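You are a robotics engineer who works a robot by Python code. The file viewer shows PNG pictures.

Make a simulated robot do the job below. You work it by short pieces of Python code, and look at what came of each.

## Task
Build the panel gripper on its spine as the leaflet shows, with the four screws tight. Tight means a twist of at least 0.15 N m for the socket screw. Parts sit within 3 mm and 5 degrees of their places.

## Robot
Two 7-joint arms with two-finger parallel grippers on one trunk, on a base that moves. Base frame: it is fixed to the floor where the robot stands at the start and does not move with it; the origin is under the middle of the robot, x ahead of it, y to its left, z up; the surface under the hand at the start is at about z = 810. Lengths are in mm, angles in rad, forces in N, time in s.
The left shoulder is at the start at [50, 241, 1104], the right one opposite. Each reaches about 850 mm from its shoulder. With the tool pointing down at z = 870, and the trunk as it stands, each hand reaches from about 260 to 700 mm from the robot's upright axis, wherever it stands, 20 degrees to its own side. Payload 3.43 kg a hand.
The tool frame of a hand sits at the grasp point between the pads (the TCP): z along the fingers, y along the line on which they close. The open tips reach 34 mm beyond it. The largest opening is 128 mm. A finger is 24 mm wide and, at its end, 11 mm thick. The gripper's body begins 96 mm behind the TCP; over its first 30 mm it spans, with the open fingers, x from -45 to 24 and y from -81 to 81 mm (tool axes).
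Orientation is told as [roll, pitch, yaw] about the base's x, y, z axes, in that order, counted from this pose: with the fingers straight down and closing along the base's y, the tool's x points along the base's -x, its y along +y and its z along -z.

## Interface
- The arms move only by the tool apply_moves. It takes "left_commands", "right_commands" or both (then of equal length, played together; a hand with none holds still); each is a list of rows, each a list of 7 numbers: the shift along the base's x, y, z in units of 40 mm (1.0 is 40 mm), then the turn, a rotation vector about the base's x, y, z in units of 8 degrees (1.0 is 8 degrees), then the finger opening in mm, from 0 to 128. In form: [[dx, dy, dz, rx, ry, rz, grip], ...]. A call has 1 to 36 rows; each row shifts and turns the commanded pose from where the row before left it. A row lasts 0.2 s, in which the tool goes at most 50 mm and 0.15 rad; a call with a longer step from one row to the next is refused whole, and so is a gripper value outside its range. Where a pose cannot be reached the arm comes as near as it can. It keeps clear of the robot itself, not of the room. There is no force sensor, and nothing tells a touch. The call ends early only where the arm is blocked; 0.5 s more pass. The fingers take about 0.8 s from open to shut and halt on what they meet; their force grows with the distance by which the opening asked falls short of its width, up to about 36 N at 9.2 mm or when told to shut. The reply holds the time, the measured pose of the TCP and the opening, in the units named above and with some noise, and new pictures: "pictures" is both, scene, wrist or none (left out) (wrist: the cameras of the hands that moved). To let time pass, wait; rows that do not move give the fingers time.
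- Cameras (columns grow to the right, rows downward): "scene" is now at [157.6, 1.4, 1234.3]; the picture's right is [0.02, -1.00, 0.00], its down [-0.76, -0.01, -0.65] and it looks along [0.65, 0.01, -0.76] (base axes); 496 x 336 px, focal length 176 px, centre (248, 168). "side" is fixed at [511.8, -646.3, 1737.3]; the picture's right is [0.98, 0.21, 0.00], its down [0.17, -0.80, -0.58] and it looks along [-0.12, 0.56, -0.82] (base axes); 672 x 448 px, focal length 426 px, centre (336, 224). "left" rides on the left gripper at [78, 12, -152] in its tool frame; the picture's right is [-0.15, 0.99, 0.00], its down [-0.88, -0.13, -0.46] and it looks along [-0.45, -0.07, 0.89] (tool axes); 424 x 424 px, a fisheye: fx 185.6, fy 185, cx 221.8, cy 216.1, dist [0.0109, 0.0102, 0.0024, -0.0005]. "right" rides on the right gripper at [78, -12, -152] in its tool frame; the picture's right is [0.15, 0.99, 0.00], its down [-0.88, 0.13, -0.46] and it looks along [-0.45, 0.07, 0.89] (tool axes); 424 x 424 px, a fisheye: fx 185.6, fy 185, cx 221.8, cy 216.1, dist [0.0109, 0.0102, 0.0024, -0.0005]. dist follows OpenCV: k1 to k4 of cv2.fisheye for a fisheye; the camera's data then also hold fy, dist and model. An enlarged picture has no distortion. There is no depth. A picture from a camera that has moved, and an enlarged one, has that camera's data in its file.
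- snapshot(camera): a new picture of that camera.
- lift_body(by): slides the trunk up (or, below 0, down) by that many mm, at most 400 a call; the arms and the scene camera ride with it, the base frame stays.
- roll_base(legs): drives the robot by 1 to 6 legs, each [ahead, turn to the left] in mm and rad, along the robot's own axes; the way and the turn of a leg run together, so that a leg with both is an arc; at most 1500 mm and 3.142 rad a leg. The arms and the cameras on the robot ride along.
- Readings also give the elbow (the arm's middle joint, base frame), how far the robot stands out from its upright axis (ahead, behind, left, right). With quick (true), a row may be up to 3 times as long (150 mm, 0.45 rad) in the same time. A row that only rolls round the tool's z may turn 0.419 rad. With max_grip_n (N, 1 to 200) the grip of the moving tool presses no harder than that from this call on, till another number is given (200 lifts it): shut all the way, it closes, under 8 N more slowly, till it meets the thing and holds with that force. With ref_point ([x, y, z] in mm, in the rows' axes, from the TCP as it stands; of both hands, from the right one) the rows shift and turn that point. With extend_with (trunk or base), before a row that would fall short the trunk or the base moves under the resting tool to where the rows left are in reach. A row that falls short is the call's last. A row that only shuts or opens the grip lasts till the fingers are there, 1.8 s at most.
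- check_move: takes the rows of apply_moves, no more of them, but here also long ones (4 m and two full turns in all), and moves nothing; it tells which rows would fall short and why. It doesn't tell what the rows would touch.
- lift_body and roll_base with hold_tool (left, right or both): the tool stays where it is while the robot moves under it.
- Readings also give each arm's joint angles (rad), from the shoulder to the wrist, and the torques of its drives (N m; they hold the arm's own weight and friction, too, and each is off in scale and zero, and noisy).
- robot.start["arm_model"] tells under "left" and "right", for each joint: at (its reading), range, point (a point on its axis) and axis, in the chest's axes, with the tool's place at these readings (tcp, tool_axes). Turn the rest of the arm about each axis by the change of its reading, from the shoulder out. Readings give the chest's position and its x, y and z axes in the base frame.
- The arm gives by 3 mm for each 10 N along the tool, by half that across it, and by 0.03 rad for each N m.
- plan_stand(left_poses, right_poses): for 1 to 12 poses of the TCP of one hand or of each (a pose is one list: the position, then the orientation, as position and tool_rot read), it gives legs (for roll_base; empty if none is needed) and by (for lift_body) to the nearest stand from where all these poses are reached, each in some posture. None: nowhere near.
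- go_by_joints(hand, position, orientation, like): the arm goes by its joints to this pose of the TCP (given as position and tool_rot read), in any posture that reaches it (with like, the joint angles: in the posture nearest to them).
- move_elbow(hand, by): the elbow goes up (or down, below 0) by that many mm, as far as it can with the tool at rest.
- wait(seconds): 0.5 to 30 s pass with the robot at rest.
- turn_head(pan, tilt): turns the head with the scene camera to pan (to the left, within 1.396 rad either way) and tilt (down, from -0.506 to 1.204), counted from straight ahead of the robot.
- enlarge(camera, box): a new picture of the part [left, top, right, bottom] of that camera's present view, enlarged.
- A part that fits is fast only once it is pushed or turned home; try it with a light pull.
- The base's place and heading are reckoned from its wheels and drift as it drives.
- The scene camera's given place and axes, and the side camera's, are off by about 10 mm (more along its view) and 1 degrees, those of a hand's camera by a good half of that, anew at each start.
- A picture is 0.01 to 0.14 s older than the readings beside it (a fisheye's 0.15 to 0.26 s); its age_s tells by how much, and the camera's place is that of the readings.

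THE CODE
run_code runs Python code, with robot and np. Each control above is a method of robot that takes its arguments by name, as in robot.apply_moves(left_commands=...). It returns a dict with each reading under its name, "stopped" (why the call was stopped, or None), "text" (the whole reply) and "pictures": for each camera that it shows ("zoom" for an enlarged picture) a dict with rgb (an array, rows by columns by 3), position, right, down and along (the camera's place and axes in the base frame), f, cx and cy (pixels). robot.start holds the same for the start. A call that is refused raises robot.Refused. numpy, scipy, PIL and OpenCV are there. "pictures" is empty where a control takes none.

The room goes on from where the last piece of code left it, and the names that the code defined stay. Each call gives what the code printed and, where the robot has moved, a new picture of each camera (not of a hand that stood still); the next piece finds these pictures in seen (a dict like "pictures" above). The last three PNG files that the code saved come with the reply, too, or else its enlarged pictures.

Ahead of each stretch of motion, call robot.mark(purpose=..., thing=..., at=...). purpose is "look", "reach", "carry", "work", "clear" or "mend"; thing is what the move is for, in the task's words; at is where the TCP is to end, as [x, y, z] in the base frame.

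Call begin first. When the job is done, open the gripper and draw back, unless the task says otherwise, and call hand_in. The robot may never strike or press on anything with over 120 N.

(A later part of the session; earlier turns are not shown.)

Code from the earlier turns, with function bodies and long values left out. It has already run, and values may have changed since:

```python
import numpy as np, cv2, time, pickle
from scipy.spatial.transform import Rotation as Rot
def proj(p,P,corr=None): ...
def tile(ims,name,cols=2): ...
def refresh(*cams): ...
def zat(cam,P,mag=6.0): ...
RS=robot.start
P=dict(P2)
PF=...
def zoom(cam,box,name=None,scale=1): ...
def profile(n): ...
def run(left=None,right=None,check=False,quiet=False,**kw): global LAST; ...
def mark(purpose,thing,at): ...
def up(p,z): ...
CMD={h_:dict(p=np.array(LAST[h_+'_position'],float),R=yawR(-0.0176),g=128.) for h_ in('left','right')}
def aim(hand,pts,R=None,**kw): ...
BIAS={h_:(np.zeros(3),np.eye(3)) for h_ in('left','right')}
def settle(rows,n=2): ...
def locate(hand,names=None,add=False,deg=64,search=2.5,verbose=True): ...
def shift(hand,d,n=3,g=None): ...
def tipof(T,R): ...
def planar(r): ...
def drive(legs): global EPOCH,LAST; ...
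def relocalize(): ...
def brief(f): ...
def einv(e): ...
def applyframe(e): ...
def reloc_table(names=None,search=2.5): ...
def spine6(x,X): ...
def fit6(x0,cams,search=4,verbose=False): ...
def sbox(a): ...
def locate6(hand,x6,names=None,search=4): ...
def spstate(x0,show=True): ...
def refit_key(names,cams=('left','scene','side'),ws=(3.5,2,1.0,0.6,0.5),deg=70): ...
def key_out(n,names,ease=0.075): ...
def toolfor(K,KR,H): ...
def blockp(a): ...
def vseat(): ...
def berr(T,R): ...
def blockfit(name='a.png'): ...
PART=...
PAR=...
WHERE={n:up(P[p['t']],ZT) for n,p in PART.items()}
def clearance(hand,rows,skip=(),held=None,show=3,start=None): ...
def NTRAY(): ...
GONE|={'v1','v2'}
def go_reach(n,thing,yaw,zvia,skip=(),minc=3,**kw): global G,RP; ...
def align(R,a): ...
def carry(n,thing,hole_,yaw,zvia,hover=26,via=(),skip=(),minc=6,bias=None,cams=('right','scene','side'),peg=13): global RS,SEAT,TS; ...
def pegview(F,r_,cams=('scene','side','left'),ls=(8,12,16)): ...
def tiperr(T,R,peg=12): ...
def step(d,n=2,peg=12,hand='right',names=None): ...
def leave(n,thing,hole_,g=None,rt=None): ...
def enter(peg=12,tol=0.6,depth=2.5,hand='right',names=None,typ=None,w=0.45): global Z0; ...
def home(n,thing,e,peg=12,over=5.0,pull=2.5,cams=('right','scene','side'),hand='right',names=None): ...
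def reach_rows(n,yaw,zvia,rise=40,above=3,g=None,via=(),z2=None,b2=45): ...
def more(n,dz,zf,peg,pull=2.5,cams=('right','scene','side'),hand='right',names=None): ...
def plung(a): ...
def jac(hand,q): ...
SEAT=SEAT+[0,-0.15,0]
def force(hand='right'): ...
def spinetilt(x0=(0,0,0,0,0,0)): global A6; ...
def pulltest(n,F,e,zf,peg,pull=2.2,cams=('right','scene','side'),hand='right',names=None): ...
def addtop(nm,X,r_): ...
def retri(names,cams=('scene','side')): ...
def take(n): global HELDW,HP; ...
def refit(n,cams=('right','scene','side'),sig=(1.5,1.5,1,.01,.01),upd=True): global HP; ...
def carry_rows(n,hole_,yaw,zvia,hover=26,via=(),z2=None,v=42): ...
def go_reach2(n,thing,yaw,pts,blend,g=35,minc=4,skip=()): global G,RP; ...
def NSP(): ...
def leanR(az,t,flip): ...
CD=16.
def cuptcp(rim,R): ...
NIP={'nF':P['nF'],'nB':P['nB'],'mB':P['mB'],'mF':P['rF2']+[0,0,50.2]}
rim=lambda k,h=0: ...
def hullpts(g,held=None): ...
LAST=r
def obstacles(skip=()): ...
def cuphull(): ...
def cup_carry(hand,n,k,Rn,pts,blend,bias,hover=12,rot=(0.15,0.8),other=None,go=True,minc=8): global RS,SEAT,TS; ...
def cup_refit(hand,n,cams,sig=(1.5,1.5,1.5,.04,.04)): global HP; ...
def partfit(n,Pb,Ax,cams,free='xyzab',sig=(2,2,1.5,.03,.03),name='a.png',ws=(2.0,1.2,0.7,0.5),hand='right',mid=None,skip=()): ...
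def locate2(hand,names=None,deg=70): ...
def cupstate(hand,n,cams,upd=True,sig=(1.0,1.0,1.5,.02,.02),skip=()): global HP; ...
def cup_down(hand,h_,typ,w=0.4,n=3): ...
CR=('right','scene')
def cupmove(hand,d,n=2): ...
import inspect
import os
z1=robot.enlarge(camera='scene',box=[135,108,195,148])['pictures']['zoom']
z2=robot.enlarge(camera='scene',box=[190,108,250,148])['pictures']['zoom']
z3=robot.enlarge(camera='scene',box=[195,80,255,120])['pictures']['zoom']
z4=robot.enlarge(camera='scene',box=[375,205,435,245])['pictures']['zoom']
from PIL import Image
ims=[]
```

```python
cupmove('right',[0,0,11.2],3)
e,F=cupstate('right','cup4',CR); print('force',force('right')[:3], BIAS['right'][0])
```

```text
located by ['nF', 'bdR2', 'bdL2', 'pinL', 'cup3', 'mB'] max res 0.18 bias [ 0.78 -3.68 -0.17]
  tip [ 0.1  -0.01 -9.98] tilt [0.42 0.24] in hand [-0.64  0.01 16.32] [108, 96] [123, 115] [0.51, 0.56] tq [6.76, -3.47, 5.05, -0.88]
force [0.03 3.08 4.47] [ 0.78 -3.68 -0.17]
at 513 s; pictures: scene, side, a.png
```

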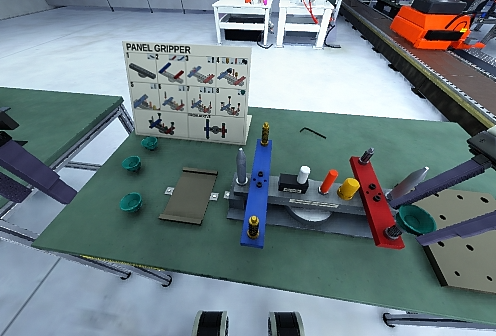

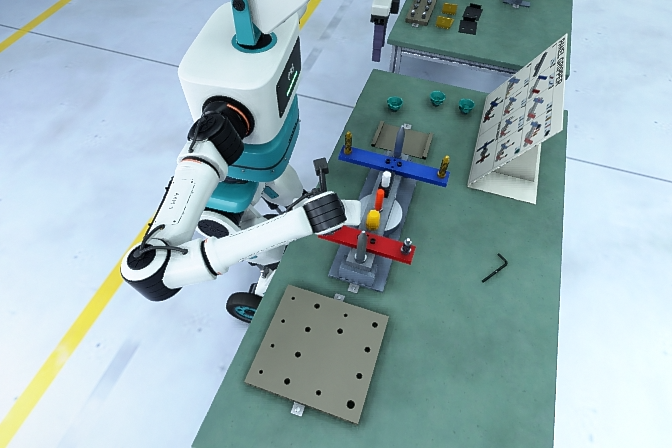

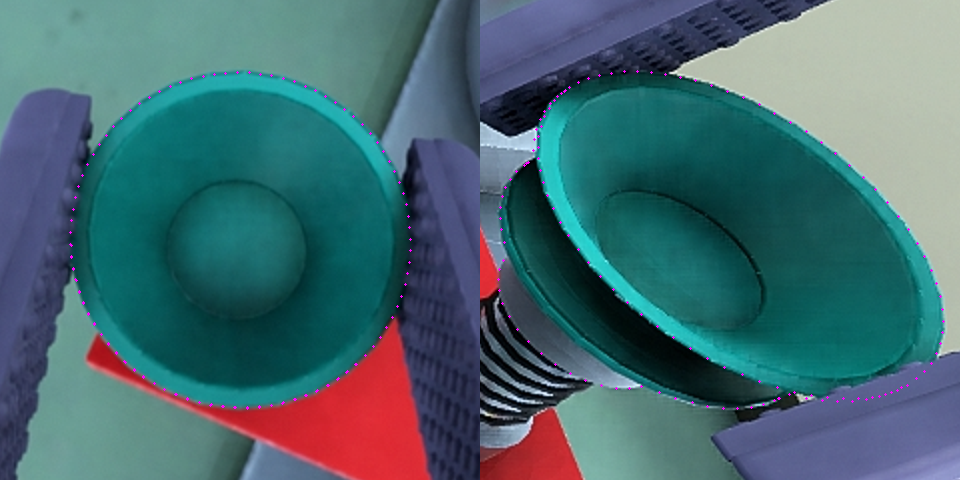

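```python
WHERE['cup4']=F['P'].copy(); GONE.add('mF'); GONE.add('cup4')
print(WHERE.keys(), CD, NIP)
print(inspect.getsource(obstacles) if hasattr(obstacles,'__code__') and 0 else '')
for o in obstacles(): print(o[0],np.round(o[1:],0),end='; ')
print()
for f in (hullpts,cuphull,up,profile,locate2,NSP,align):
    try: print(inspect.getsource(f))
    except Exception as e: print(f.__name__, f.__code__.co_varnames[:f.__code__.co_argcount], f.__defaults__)
print({k:P[k].round(1) for k in ('cup1','cup2','cup3')})
print(LAST['left_joint angles'],LAST['right_joint angles'],LAST['left_elbow'],LAST['right_elbow'])
```

```text
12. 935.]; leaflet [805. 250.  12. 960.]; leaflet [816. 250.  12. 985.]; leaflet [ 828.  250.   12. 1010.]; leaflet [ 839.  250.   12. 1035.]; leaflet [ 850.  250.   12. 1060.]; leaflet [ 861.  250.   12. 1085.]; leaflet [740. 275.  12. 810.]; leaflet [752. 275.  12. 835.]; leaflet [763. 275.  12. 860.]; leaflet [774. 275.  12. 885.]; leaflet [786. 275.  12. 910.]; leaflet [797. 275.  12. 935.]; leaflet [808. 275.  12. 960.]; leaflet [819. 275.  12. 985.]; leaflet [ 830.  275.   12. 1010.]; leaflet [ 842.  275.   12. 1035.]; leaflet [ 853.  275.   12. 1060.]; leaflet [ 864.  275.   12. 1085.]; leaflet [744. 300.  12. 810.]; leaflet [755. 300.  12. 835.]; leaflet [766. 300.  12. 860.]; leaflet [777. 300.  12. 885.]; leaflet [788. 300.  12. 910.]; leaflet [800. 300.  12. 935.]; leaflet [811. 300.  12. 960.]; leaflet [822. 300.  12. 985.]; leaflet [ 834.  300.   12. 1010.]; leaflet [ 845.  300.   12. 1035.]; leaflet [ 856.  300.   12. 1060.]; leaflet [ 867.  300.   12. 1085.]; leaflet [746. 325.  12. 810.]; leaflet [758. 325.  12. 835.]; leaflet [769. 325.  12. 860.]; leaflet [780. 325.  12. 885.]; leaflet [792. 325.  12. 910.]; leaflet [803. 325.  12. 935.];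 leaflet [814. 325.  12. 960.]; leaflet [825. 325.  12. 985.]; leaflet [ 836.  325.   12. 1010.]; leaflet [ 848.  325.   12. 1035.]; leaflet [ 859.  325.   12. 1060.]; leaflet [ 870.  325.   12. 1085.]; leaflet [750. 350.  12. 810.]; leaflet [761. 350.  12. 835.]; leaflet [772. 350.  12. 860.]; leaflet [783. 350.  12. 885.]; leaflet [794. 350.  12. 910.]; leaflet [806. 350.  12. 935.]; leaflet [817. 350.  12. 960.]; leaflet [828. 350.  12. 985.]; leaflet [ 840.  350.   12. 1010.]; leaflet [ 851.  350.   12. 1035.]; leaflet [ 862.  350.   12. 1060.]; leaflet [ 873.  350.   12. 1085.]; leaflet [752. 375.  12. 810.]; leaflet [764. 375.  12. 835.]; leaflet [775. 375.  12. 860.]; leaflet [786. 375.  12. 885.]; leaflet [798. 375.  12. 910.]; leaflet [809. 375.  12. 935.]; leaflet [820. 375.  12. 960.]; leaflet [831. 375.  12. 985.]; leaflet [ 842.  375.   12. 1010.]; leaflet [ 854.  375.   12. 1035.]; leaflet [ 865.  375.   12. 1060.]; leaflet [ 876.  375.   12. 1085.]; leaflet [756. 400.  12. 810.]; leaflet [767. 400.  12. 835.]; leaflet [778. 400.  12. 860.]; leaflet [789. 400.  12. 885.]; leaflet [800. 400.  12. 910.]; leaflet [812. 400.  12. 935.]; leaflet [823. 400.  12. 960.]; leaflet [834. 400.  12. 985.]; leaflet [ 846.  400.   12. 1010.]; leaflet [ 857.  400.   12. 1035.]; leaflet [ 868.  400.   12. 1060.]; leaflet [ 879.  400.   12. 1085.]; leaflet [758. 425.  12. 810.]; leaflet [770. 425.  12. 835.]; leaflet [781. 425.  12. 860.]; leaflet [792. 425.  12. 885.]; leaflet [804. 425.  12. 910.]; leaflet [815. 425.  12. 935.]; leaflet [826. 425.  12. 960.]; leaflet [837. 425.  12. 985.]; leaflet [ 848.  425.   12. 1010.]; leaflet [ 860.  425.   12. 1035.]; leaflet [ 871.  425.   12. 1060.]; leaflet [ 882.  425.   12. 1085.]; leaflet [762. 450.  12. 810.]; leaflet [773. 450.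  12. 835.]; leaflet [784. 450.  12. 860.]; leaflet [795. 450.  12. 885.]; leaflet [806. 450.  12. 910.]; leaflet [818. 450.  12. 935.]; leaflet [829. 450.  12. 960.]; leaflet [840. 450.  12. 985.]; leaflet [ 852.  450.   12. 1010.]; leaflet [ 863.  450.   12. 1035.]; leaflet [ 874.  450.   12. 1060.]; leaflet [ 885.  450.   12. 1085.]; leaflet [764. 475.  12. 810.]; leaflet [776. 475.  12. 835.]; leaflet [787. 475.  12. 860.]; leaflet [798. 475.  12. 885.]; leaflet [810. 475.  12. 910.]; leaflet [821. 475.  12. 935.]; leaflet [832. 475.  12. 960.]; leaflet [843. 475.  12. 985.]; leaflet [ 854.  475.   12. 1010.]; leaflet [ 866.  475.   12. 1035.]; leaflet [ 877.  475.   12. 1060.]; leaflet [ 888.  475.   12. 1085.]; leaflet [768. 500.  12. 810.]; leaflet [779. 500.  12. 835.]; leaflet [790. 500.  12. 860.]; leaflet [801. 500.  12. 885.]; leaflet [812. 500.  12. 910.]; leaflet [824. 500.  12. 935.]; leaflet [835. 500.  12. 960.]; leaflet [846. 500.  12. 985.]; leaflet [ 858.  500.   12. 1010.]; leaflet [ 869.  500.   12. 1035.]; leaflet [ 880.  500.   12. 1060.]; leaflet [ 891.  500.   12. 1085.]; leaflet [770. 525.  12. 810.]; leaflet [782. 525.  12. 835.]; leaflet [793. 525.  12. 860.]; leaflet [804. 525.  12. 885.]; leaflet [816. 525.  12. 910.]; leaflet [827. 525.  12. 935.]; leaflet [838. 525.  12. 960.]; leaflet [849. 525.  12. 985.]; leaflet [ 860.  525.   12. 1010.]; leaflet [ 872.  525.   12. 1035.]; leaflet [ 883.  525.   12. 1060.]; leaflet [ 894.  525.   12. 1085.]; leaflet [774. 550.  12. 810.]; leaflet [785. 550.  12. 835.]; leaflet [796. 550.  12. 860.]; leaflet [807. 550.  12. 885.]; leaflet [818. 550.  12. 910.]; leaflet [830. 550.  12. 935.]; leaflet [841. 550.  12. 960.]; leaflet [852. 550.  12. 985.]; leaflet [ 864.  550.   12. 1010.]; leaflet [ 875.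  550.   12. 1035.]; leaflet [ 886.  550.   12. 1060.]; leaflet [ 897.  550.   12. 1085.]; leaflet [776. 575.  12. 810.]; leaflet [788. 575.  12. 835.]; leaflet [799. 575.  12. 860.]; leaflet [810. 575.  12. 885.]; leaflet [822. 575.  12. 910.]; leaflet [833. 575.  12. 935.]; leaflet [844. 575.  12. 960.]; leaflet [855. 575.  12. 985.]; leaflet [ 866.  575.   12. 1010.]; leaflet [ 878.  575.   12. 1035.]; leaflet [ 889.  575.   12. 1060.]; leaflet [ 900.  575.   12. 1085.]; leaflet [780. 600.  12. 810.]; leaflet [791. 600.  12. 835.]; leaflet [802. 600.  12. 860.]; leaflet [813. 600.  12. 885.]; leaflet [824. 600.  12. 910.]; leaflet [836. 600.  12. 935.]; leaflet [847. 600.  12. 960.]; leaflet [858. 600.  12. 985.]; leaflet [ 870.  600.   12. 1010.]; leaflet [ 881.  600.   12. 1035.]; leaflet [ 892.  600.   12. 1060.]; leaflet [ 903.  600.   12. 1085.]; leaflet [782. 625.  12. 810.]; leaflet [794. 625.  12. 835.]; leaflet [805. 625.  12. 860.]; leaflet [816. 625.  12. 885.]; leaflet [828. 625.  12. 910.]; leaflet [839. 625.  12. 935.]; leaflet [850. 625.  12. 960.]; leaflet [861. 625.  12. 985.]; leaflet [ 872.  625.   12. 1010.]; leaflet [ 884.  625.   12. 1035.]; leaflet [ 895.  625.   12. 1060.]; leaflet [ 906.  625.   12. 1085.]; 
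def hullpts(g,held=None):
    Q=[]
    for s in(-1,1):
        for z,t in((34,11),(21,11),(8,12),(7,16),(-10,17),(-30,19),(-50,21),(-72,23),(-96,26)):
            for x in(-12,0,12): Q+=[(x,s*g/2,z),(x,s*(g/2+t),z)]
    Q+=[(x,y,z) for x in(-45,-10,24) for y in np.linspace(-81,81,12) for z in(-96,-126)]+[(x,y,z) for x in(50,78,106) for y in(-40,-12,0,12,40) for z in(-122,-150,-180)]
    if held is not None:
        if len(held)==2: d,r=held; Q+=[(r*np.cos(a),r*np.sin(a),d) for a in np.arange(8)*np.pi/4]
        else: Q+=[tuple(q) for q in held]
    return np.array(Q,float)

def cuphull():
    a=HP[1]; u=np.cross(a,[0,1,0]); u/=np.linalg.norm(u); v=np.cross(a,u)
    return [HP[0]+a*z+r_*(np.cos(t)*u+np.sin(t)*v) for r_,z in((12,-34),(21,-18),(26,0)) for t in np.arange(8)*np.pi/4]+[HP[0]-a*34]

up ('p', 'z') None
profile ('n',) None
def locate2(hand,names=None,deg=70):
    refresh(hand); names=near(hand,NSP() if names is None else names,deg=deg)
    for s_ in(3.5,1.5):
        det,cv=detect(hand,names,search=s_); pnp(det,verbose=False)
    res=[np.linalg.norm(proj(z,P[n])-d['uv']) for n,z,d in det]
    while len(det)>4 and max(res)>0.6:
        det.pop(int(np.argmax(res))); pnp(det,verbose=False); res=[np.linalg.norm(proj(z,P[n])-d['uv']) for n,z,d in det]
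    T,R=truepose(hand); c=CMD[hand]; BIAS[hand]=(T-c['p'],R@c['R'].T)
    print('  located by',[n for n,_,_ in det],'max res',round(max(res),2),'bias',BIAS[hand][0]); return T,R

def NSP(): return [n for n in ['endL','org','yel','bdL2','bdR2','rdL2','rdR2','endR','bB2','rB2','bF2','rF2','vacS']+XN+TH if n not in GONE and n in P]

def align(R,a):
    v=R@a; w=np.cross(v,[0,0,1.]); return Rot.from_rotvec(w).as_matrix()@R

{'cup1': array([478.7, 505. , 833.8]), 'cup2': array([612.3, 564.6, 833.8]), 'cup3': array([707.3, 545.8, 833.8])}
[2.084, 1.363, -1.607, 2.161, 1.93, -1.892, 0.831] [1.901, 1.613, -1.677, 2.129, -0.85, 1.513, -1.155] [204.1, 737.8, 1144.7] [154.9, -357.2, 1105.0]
at 513 s; pictures: none, as the robot has not moved
```

```python
print([k for k in WHERE], [(o[0],np.round(o[1:],0).tolist()) for o in obstacles() if o[0].startswith('cup')])
print(CD, {k:np.round(v,1) for k,v in NIP.items()})
# right: relax pull, open
rr=[[0,0,-2/40,0,0,0,72.0]]+[[0,0,0,0,0,0,72.0]]*2
c0=dict(CMD['right']); 
CMD['right']=dict(c0,p=c0['p']+[0,0,-2],g=72.0)
T0=CMD['right']['p']+BIAS['right'][0]; zt=CMD['right']['R'][:,2]
r2=aim('right',[T0-zt*40+[0,0,25],np.array([380,-330,1060.])],R=leanR(100,25,1),v=42,blend=35,rot=(0.3,1))
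CMD['right']=c0
rrows=rr+r2
clearance('right',rrows,skip=('cup4',))
RG=leanR(10,45,0); TG=cuptcp(P['cup3'],RG)
T0=CMD['left']['p']+BIAS['left'][0]
lrows=aim('left',[TG+[-60,-5,90],TG+[-14,-2.5,26]],R=RG,v=38,blend=45,rot=(0,0.8),grip=72)
clearance('left',lrows,skip=('cup3',))
n=max(len(lrows),len(rrows))+2
L_=settle(lrows,n-len(lrows)); R_=settle(rrows,n-len(rrows))
print(len(lrows),len(rrows),robot.check_move(left_commands=L_,right_commands=R_)['text'])
```

```text
['yel', 'org', 'wht', 'pin1', 'pin2', 'g1', 'g2', 'w1', 'w2', 'cup1', 'cup2', 'cup3', 'cup4'] [('cup1', [479.0, 505.0, 26.0, 834.0]), ('cup2', [612.0, 565.0, 26.0, 834.0]), ('cup3', [707.0, 546.0, 26.0, 834.0]), ('cup4', [386.0, -70.0, 26.0, 966.0])]
16.0 {'nF': array([381.9, 192.3, 963.7]), 'nB': array([639.8, 161.1, 963.7]), 'mB': array([574.7, -92.8, 941.6]), 'mF': array([386.2, -70.1, 941.6])}
rows 13 clearance [('pin2', (20.3, 0)), ('w2', (26.5, 0)), ('sRf', (42.6, 0))]
rows 12 clearance [('cup2', (31.4, 10)), ('leaflet', (41.4, 11)), ('cup1', (47.9, 11))]
12 13 every row is in reach
at 513 s; pictures: scene, side
```

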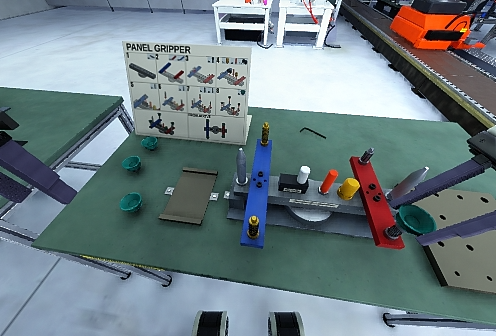

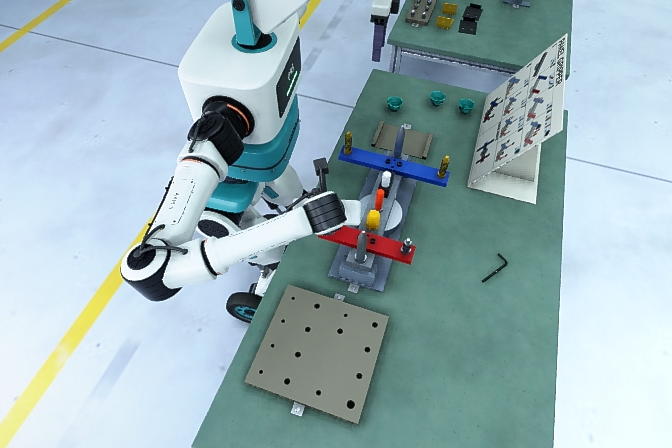

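```python
mark('clear','suction cup',np.array([380,-330,1060.]))
run(right=rrows,quiet=True)
mark('reach','suction cup',TG)
r=run(left=settle(lrows,2)); print(r['left_joint angles'],r['left_elbow'])
T,R=locate('left',['cup3'],deg=70,search=5)
print('TG',TG)
```

```text
t=520.5 left at [680.8 541.7 870.4] rot [0.001, -0.788, 0.17] err [-0.01  1.53 -0.39] mrad [ 1.  2. -4.] w=72.0 chestz=1105.4 
[1.592, 1.077, -1.815, 1.857, 0.75, -0.977, 1.264] [294.2, 702.2, 1103.9]
pnp ('left', 520.5) 1 [-0.21  0.94 -0.23  0.33  0.15  0.25] sd [0.83 0.18 0.39] rms px 0.01
true [682.5  541.38 870.69] [  0.18 -44.94   9.76] bias [ 1.7  1.2 -0.1] [ 1.9  6.1 -2.3]
TG [696.15 543.88 845.08]
at 521 s; pictures: scene, right, left, side, 3238_zoom.png
```

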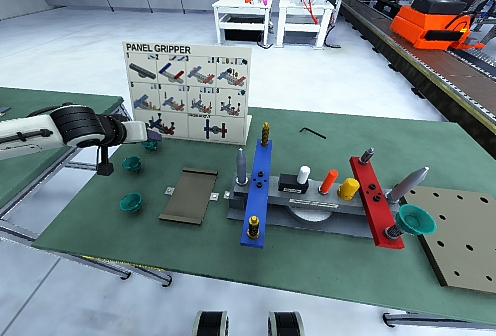

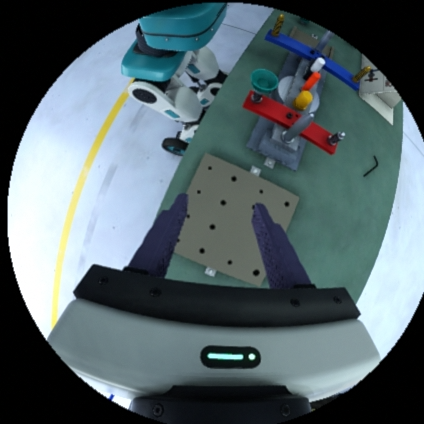

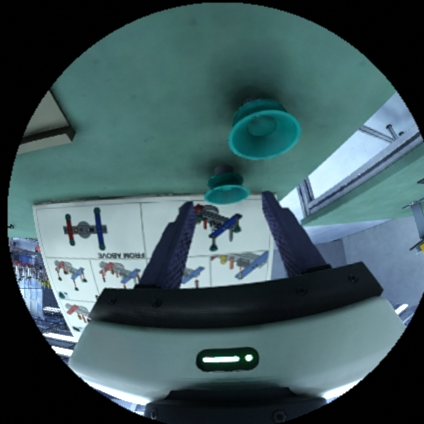

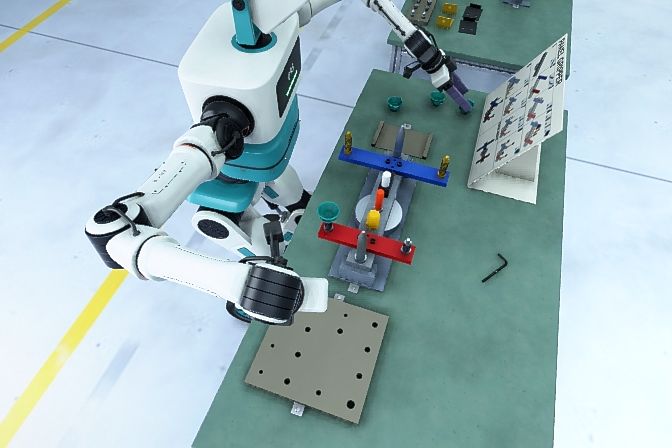

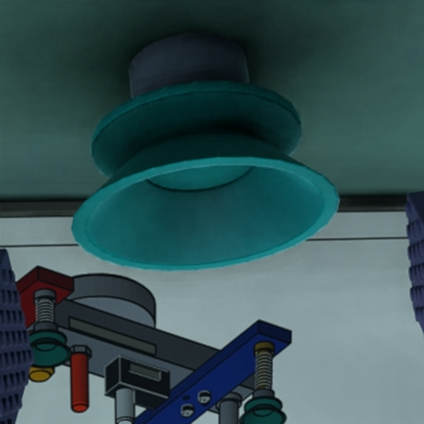

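```python
T,R=locate('left',['cup3','cup2'],deg=70,search=3)
F=partfit('cup3',P['cup3'],np.array([0,0,1.]),('left',),free='xyz',sig=(1.5,1.5,.5,.001,.001),hand='left')
print(F['P'],P['cup3'],F['n'],F['N'],F['rms'])
TG=cuptcp(F['P'],RG)
rows=aim('left',[TG],R=RG,n=4)
clearance('left',rows,skip=('cup3',))
```

```text
pnp ('left', 520.5) 2 [-1.05  0.91  0.15  0.   -1.41  0.19] sd [0.36 0.17 0.26] rms px 0.03
true [681.66 541.35 871.08] [  0.13 -45.02   9.79] bias [0.86 1.18 0.29] [ 1.6  4.6 -2.3]
[707.76 546.07 833.59] [707.29 545.85 833.76] [160] [185] [0.39]
rows 4 clearance [('leaflet', (19.6, 3)), ('cup2', (23.7, 3)), ('cup1', (29.7, 2))]
at 521 s; pictures: a.png
```

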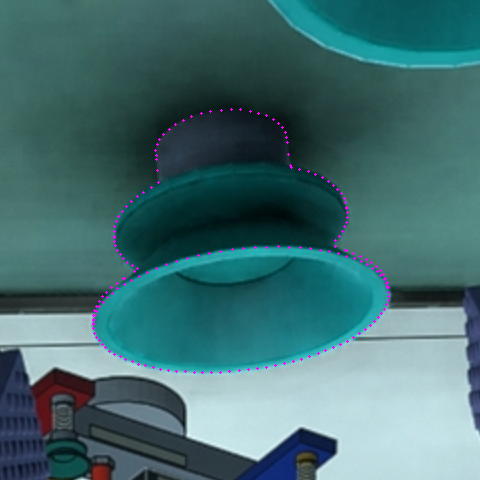

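```python
mark('reach','suction cup',TG)
r=run(left=settle(rows,1)+[[0,0,0,0,0,0,0.0]])
print({k:r[k] for k in r if k.startswith('left_') and 'angles' not in k})
T,R=locate('left',['cup2'],deg=70,search=3)
HELDW=50
Pb=F['P'].copy()
F=partfit('cup3',Pb,np.array([0,0,1.]),('left',),sig=(1.5,1.5,.7,.02,.02),hand='left')
HP=(R.T@(F['P']-T),R.T@F['Ax']); print(F['P'],F['Ax'],HP,F['n'],F['N'],F['rms'])
```

```text
t=522.7 left at [697.3 545.6 846.5] rot [0.0, -0.788, 0.175] err [1.54 2.68 1.88] mrad [ 2.  2. -2.] w=50.0 chestz=1105.0 
{'left_position': [697.3, 545.6, 846.5], 'left_tool_rot': [0.0, -0.788, 0.175], 'left_width': 50.0, 'left_joint torques': [13.01, 1.33, 6.2, -0.4, -0.63, 0.09, 0.15], 'left_elbow': [307.1, 694.9, 1099.7]}
pnp ('left', 522.7) 1 [-0.32  1.39  0.36  0.23  0.38 -0.98] sd [0.71 0.44 0.56] rms px 0.01
true [697.89 544.88 846.3 ] [ -0.01 -44.92  10.23] bias [2.13 1.96 1.69] [1.3 5.9 1.7]
[708.82 546.97 832.53] [0. 0. 1.] (array([ 1.84,  0.12, 17.61]), array([-0.71, -0.  , -0.71])) [157] [200] [0.51]
at 523 s; pictures: scene, left, side, a.png
```

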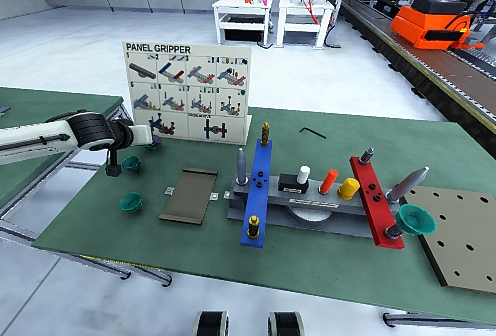

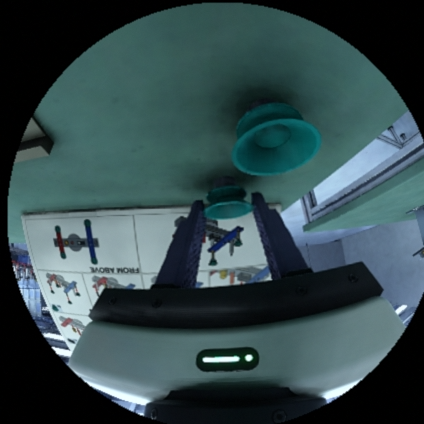

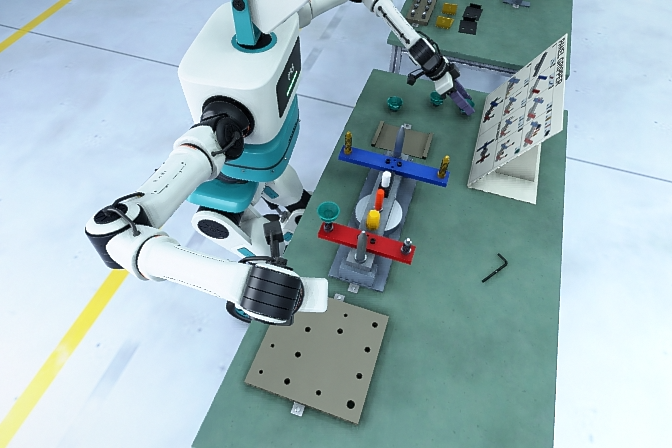

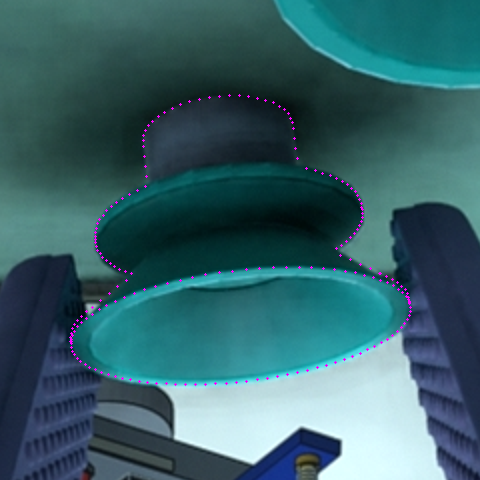

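```python
def cup_carry(hand,n,k,Rn,pts,blend,bias,hover=12,rot=(0.15,0.8),go=True,minc=8):
    global SEAT,RS,TS
    SEAT=P[k].copy(); RS=align(Rn,HP[1]); off=RS@HP[0]; TS=SEAT+[0,0,34-10]-off
    bsv=BIAS[hand]; BIAS[hand]=bias; T0=CMD[hand]['p']+bias[0]
    W=[T0+q[1] if q[0]=='rel' else (np.array(q[1],float)-off if q[0]=='at' else up(TS,q[1]-off[2])) for q in pts]
    rows=aim(hand,W+[TS+[0,0,10+hover]],R=RS,v=40,blend=blend,rot=rot)
    cl=clearance(hand,rows,skip=(n,),held=cuphull(),show=5); t=robot.check_move(**{hand+'_commands':rows})['text']; print(t)
    if not go or cl<minc or 'short' in t: BIAS[hand]=bsv; return False
    mark('carry','suction cup',TS)
    r=run(**{hand:settle(rows,3)}); print(r[hand+'_joint angles'],r[hand+'_elbow'],r[hand+'_joint torques']); return True
GONE.add('cup3')
bl=(np.array([1.3,1.0,0.6]),Rot.from_rotvec([0,0.0047,0]).as_matrix())
pts=[('rel',[-8,-2,60]),('at',[630,330,1040]),('at',[590,40,1045]),('z',1020)]
cup_carry('left','cup3','mB',leanR(-77,45,0),pts,50,bl,rot=(0.12,0.8),go=False)
```

```text
rows 22 clearance [('w1', (11.2, 21)), ('leaflet', (23.2, 0)), ('cup2', (26.1, 0)), ('cup1', (33.4, 0)), ('g1', (44.1, 11))]
every row is in reach
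at 523 s; pictures: scene, side
```

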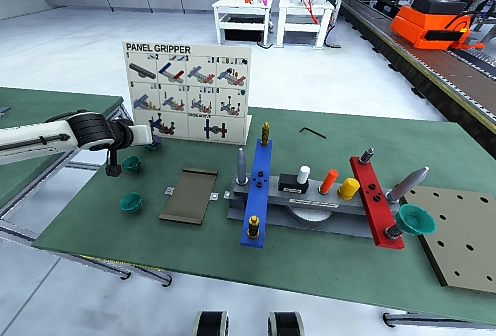

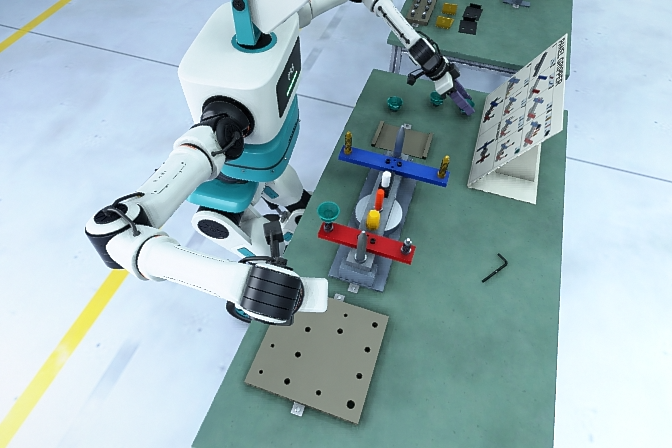

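```python
ok=cup_carry('left','cup3','mB',leanR(-77,45,0),pts,50,bl,rot=(0.12,0.8))
if ok:
    e,F=cupstate('left','cup3',('left','side'),sig=(1.5,1.5,1.5,.03,.03))
    clearance('left',shift('left',[0,0,-24]),skip=('cup3','w1'),held=cuphull(),show=4)
```

```text
rows 22 clearance [('w1', (11.2, 21)), ('leaflet', (23.2, 0)), ('cup2', (26.1, 0)), ('cup1', (33.4, 0)), ('g1', (44.1, 11))]
every row is in reach
t=527.8 left at [ 570.5  -81.9 1003. ] rot [0.01, -0.789, -1.35] err [-0.28  0.97  2.26] mrad [ 1. -3.  1.] w=50.0 chestz=1101.4 
[1.709, -0.182, -1.527, 1.129, 1.717, -0.857, -0.054] [432.9, 361.6, 1143.4] [14.85, 1.8, 5.98, -1.06, 0.03, 0.67, 0.19]
  located by ['t_g1', 'yelS', 'rdL2', 'rdR2', 'tv1', 't_g2', 'pinR', 't_wht', 'tv2', 't_yel', 't_org', 't_pin2', 't_pin1', 'mB'] max res 0.52 bias [-0.59  2.81  1.91]
  tip [-1.47  2.4  13.65] tilt [-11.51  -2.3 ] in hand [ 1.92  0.11 17.03] [139, 102] [201, 110] [0.72, 0.33] tq [14.85, 1.8, 5.98, -1.06]
rows 3 clearance [('wht', (39.5, 2)), ('red', (39.8, 2)), ('org', (41.7, 2)), ('sRb', (46.5, 2))]
at 528 s; pictures: scene, left, side, a.png
```

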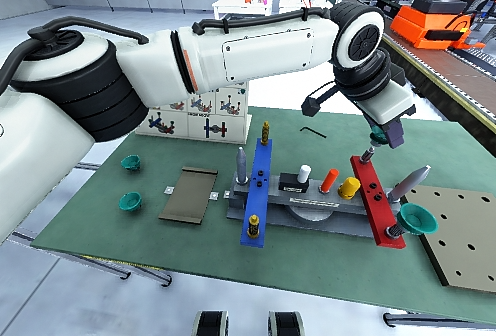

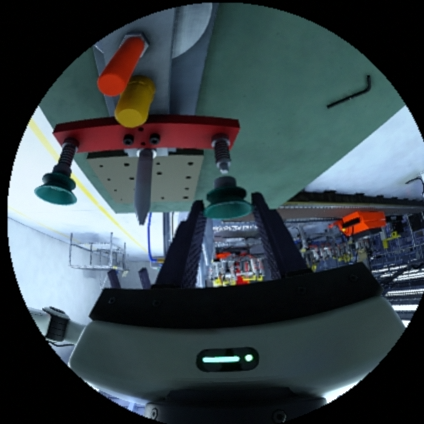

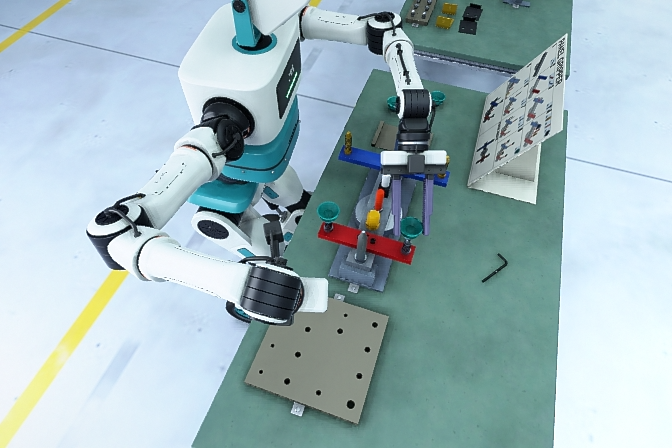

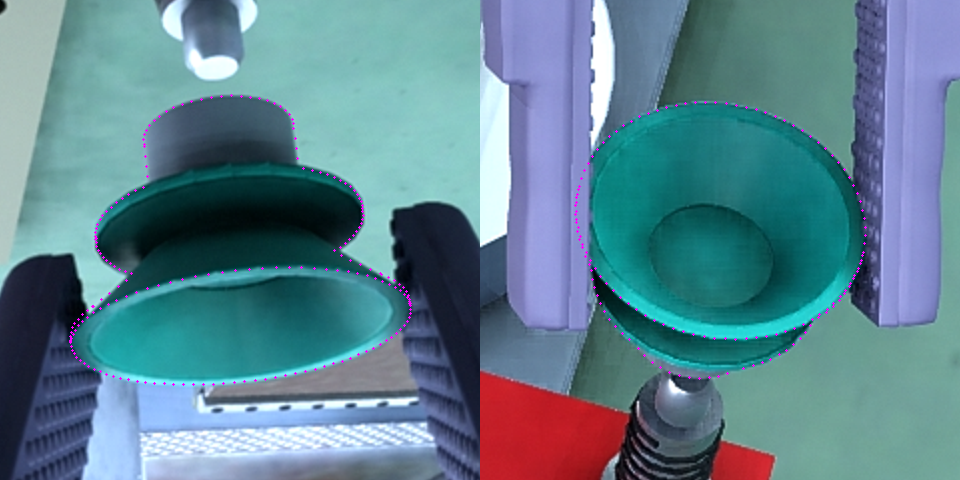

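```python
CL=('left','side')
cup_down('left',2.5,bl[0],w=0.3)
e,F=cupstate('left','cup3',CL)
```

```text
located by ['yelS', 't_g1', 'rdL2', 'rdR2', 'tv1', 'tv2', 't_g2', 't_wht', 'pinR', 't_yel', 't_org', 't_pin2', 't_pin1'] max res 0.41 bias [0.33 3.19 0.84]
  tip [0.43 0.98 1.81] tilt [-0.23 -0.52] in hand [ 1.92  0.15 17.02] [148, 106] [204, 111] [0.67, 0.41] tq [14.56, 1.13, 6.8, -0.92]
at 529 s; pictures: scene, left, side, a.png
```

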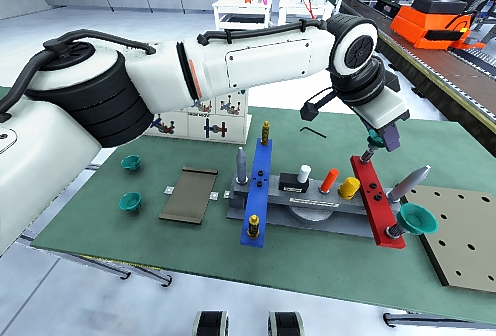

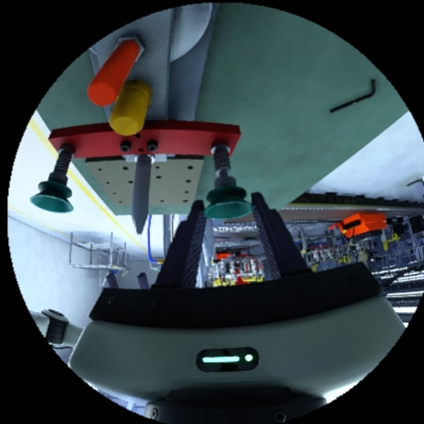

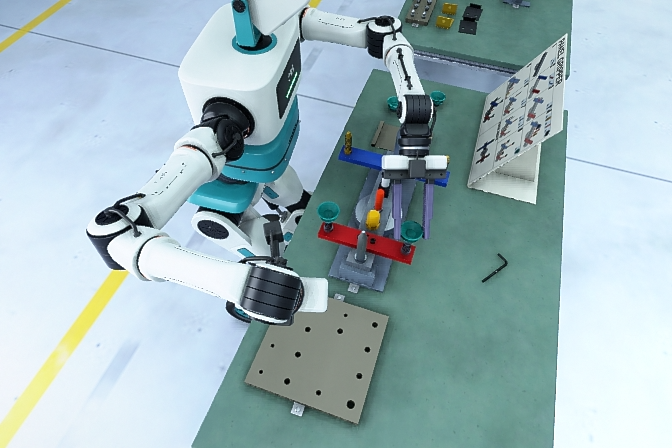

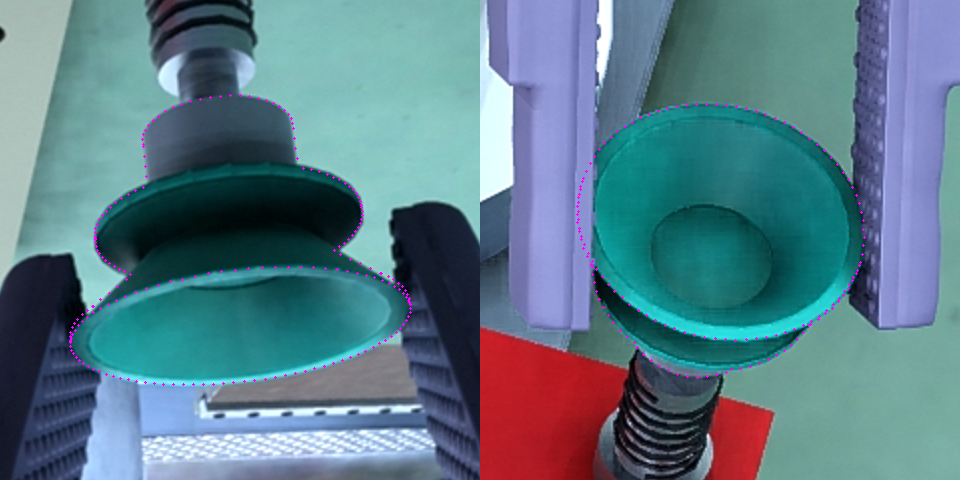

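```python
tq0=np.array(LAST['left_joint torques'])
cupmove('left',[-0.35,-0.9,-5.8],3)
e,F=cupstate('left','cup3',CL); print('force',force('left')[:3])
```

```text
located by ['yelS', 't_g1', 'rdL2', 'rdR2', 'tv1', 'tv2', 't_g2', 't_wht', 't_yel', 't_org', 't_pin2', 't_pin1'] max res 0.24 bias [ 0.62  2.51 -0.03]
  tip [-0.05 -0.37 -4.85] tilt [ 8.   -2.59] in hand [ 2.03  0.16 16.89] [139, 95] [201, 103] [0.83, 0.29] tq [14.61, 1.9, 6.05, -1.11]
force [ 0.36  1.4  -0.46]
at 530 s; pictures: scene, left, side, a.png
```

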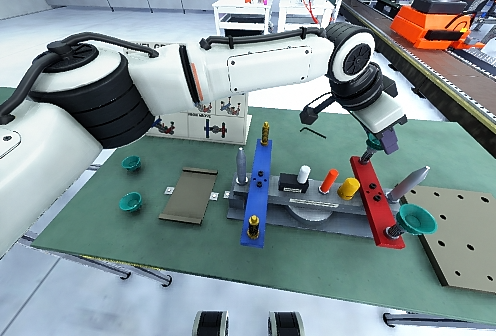

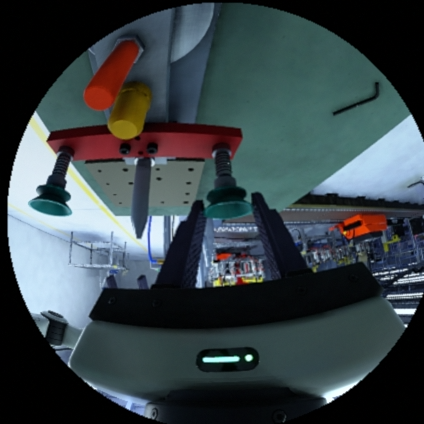

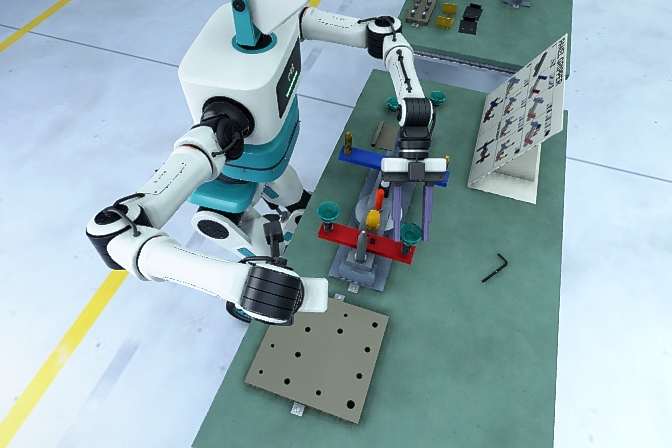

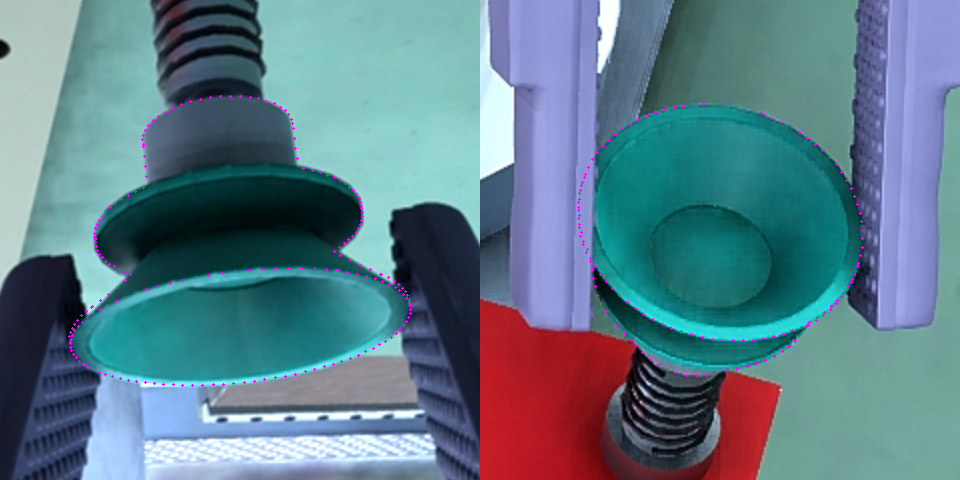

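```python
zf=BIAS['left'][0][2]; tq0=np.array(LAST['left_joint torques'])
mark('work','suction cup',TS)
cupmove('left',[0,0.2,-5.15-4.5],3)
e,F=cupstate('left','cup3',CL); print('force',force('left')[:3],'press',BIAS['left'][0][2]-zf)
```

```text
located by ['yelS', 't_g1', 't_g2', 'rdR2', 'tv1', 'tv2', 'pinR', 't_wht', 't_yel', 't_org', 't_pin2', 't_pin1'] max res 0.4 bias [0.42 2.68 4.59]
  tip [-0.02  0.09 -9.93] tilt [ 3.95 -7.45] in hand [ 2.1   0.17 16.98] [123, 102] [203, 107] [0.92, 0.31] tq [12.02, 1.82, 3.67, -0.55]
force [-0.68  0.99 -5.44] press 4.6186408727572825
at 531 s; pictures: scene, left, side, a.png
```

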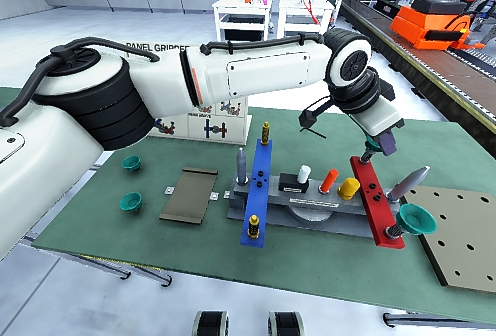

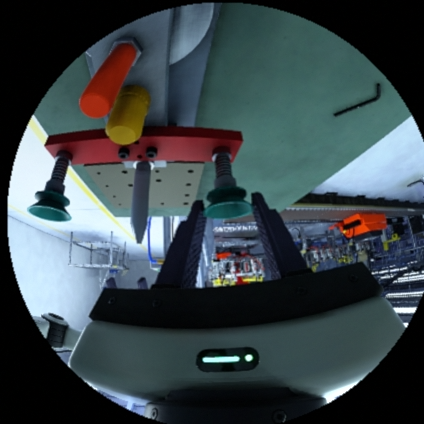

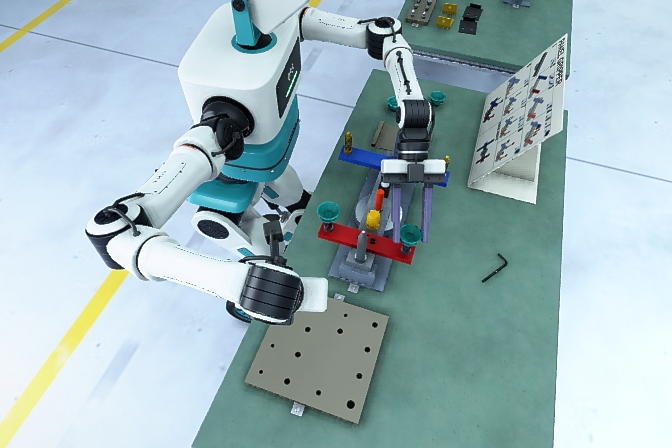

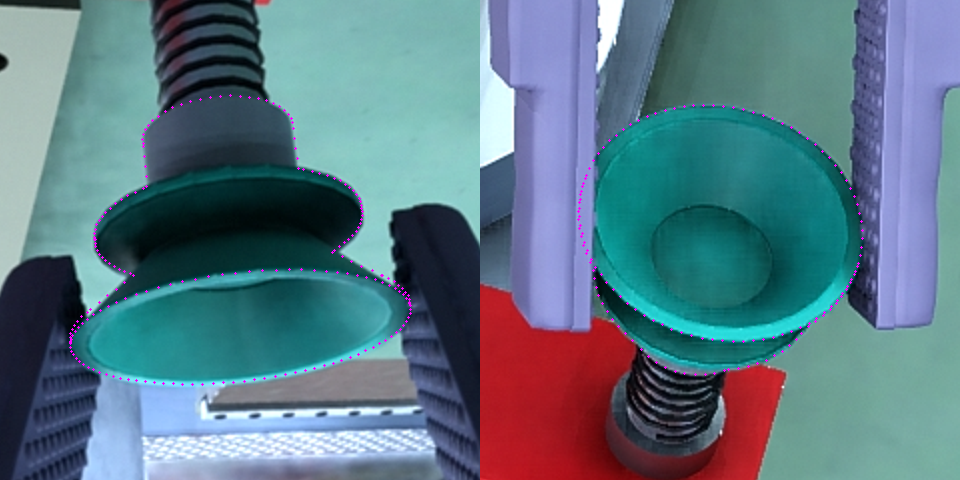

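```python
cupmove('left',[0,0,4.6+3.6],3)
e,F=cupstate('left','cup3',CL); print('force',force('left')[:3],'press',BIAS['left'][0][2]-zf)
```

```text
located by ['yelS', 't_g1', 'rdL2', 'rdR2', 'tv1', 'tv2', 't_g2', 't_wht', 'pinR', 't_yel', 't_org', 't_pin2', 't_pin1'] max res 0.47 bias [0.67 2.33 0.87]
  tip [-0.02 -0.53 -5.66] tilt [ 8.91 -8.66] in hand [ 1.93  0.1  17.34] [131, 104] [205, 109] [0.96, 0.37] tq [14.47, 1.9, 6.18, -0.66]
force [-0.65  0.41  0.2 ] press 0.9008007742404516
at 533 s; pictures: scene, left, side, a.png
```

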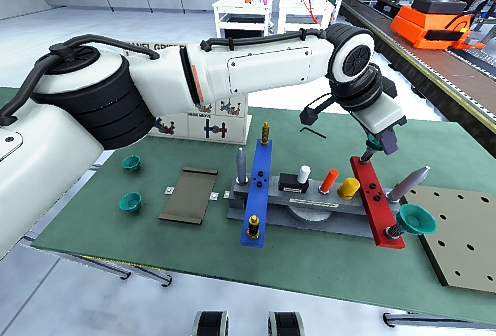

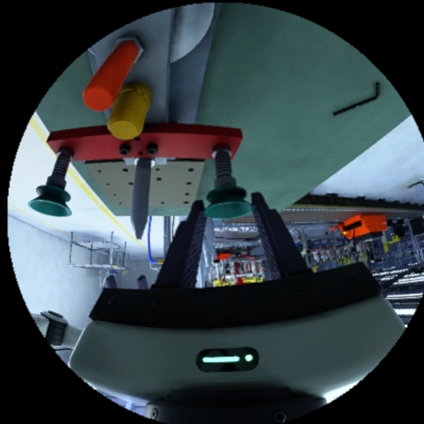

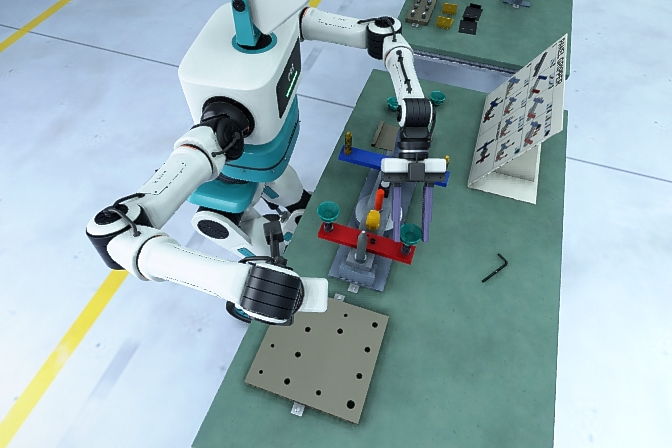

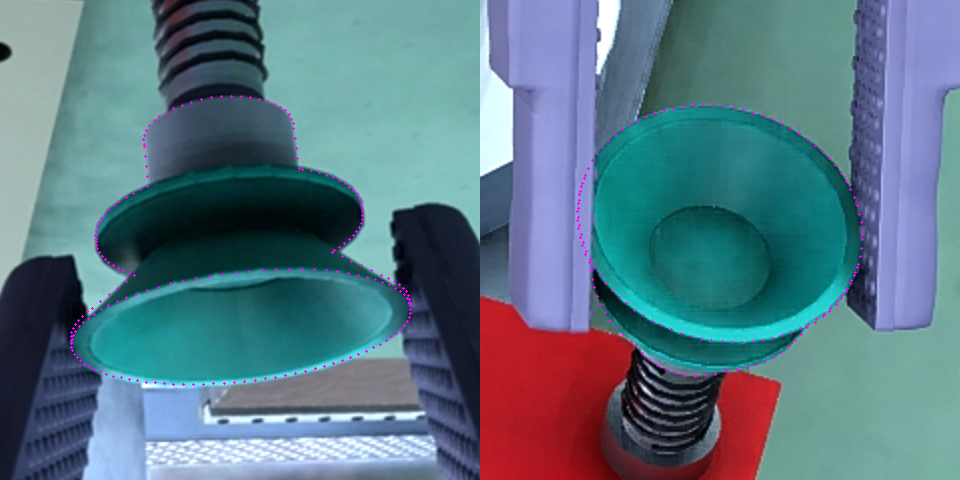

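```python
mark('work','suction cup',TS)
cupmove('left',[0,0.2,-4.3-0.9-10],4)
e,F=cupstate('left','cup3',CL); print('force',force('left')[:3],'press',BIAS['left'][0][2]-zf)
print(spinetilt())
```

```text
located by ['yelS', 't_g1', 't_g2', 'rdR2', 'tv1', 'tv2', 'pinR', 't_wht', 't_yel', 't_org', 't_pin2', 't_pin1'] max res 0.57 bias [ 0.08  2.53 11.28]
  tip [ 0.02 -0.1  -9.98] tilt [-1.98 -4.3 ] in hand [ 2.02  0.26 16.89] [139, 101] [203, 107] [0.72, 0.26] tq [7.24, -0.01, -1.11, 0.16]
force [ -1.22  -1.14 -16.85] press 11.30641599448802
spine6 [ 0.11 -0.08 -0.06 -0.38 -0.75  0.02] 13 rms 0.34 sd [0.08 0.04 0.07 0.41 0.66 0.32]
spine6 [ 0.04 -0.05  0.   -0.03  0.03  0.12] 14 rms 0.17 sd [0.06 0.04 0.05 0.37 0.56 0.29]
[ 0.04 -0.05  0.   -0.03  0.03  0.12]
at 534 s; pictures: scene, left, side, a.png
```

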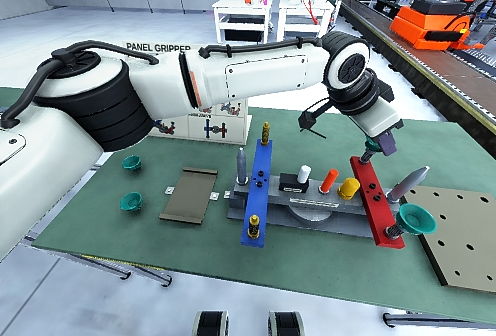

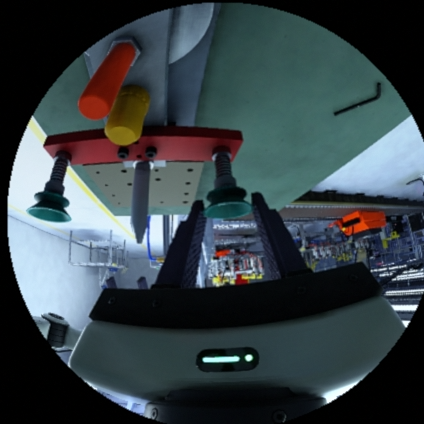

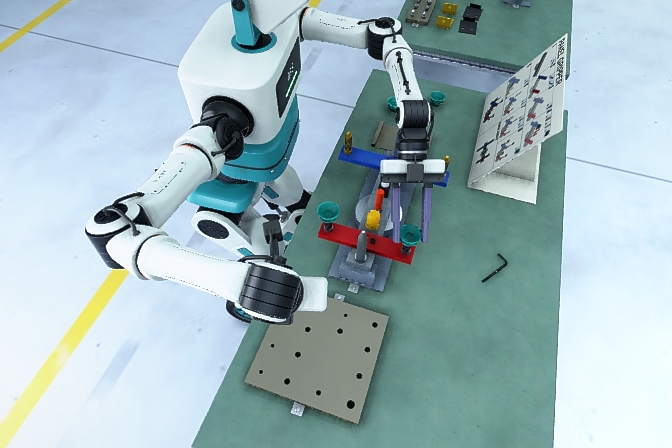

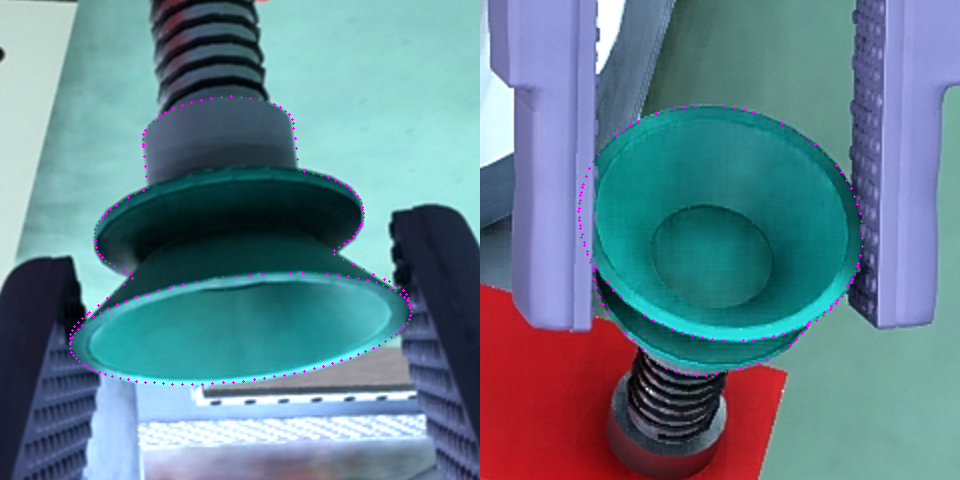

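```python
cupmove('left',[0,0,10.4+3.6],3)
e,F=cupstate('left','cup3',CL); print('force',force('left')[:3],'press',BIAS['left'][0][2]-zf)
```

```text
located by ['yelS', 't_g1', 'rdL2', 'rdR2', 'tv1', 'tv2', 't_g2', 't_wht', 'pinR', 't_yel', 't_org', 't_pin2', 't_pin1'] max res 0.44 bias [ 0.35  2.35 -2.28]
  tip [ 0.03 -0.   -9.86] tilt [ 0.26 -7.3 ] in hand [ 2.    0.15 17.01] [131, 99] [201, 106] [0.87, 0.31] tq [16.41, 1.53, 7.86, -1.82]
force [ 1.88 -3.39  3.38] press -2.2513744316855764
at 536 s; pictures: scene, side, a.png
```

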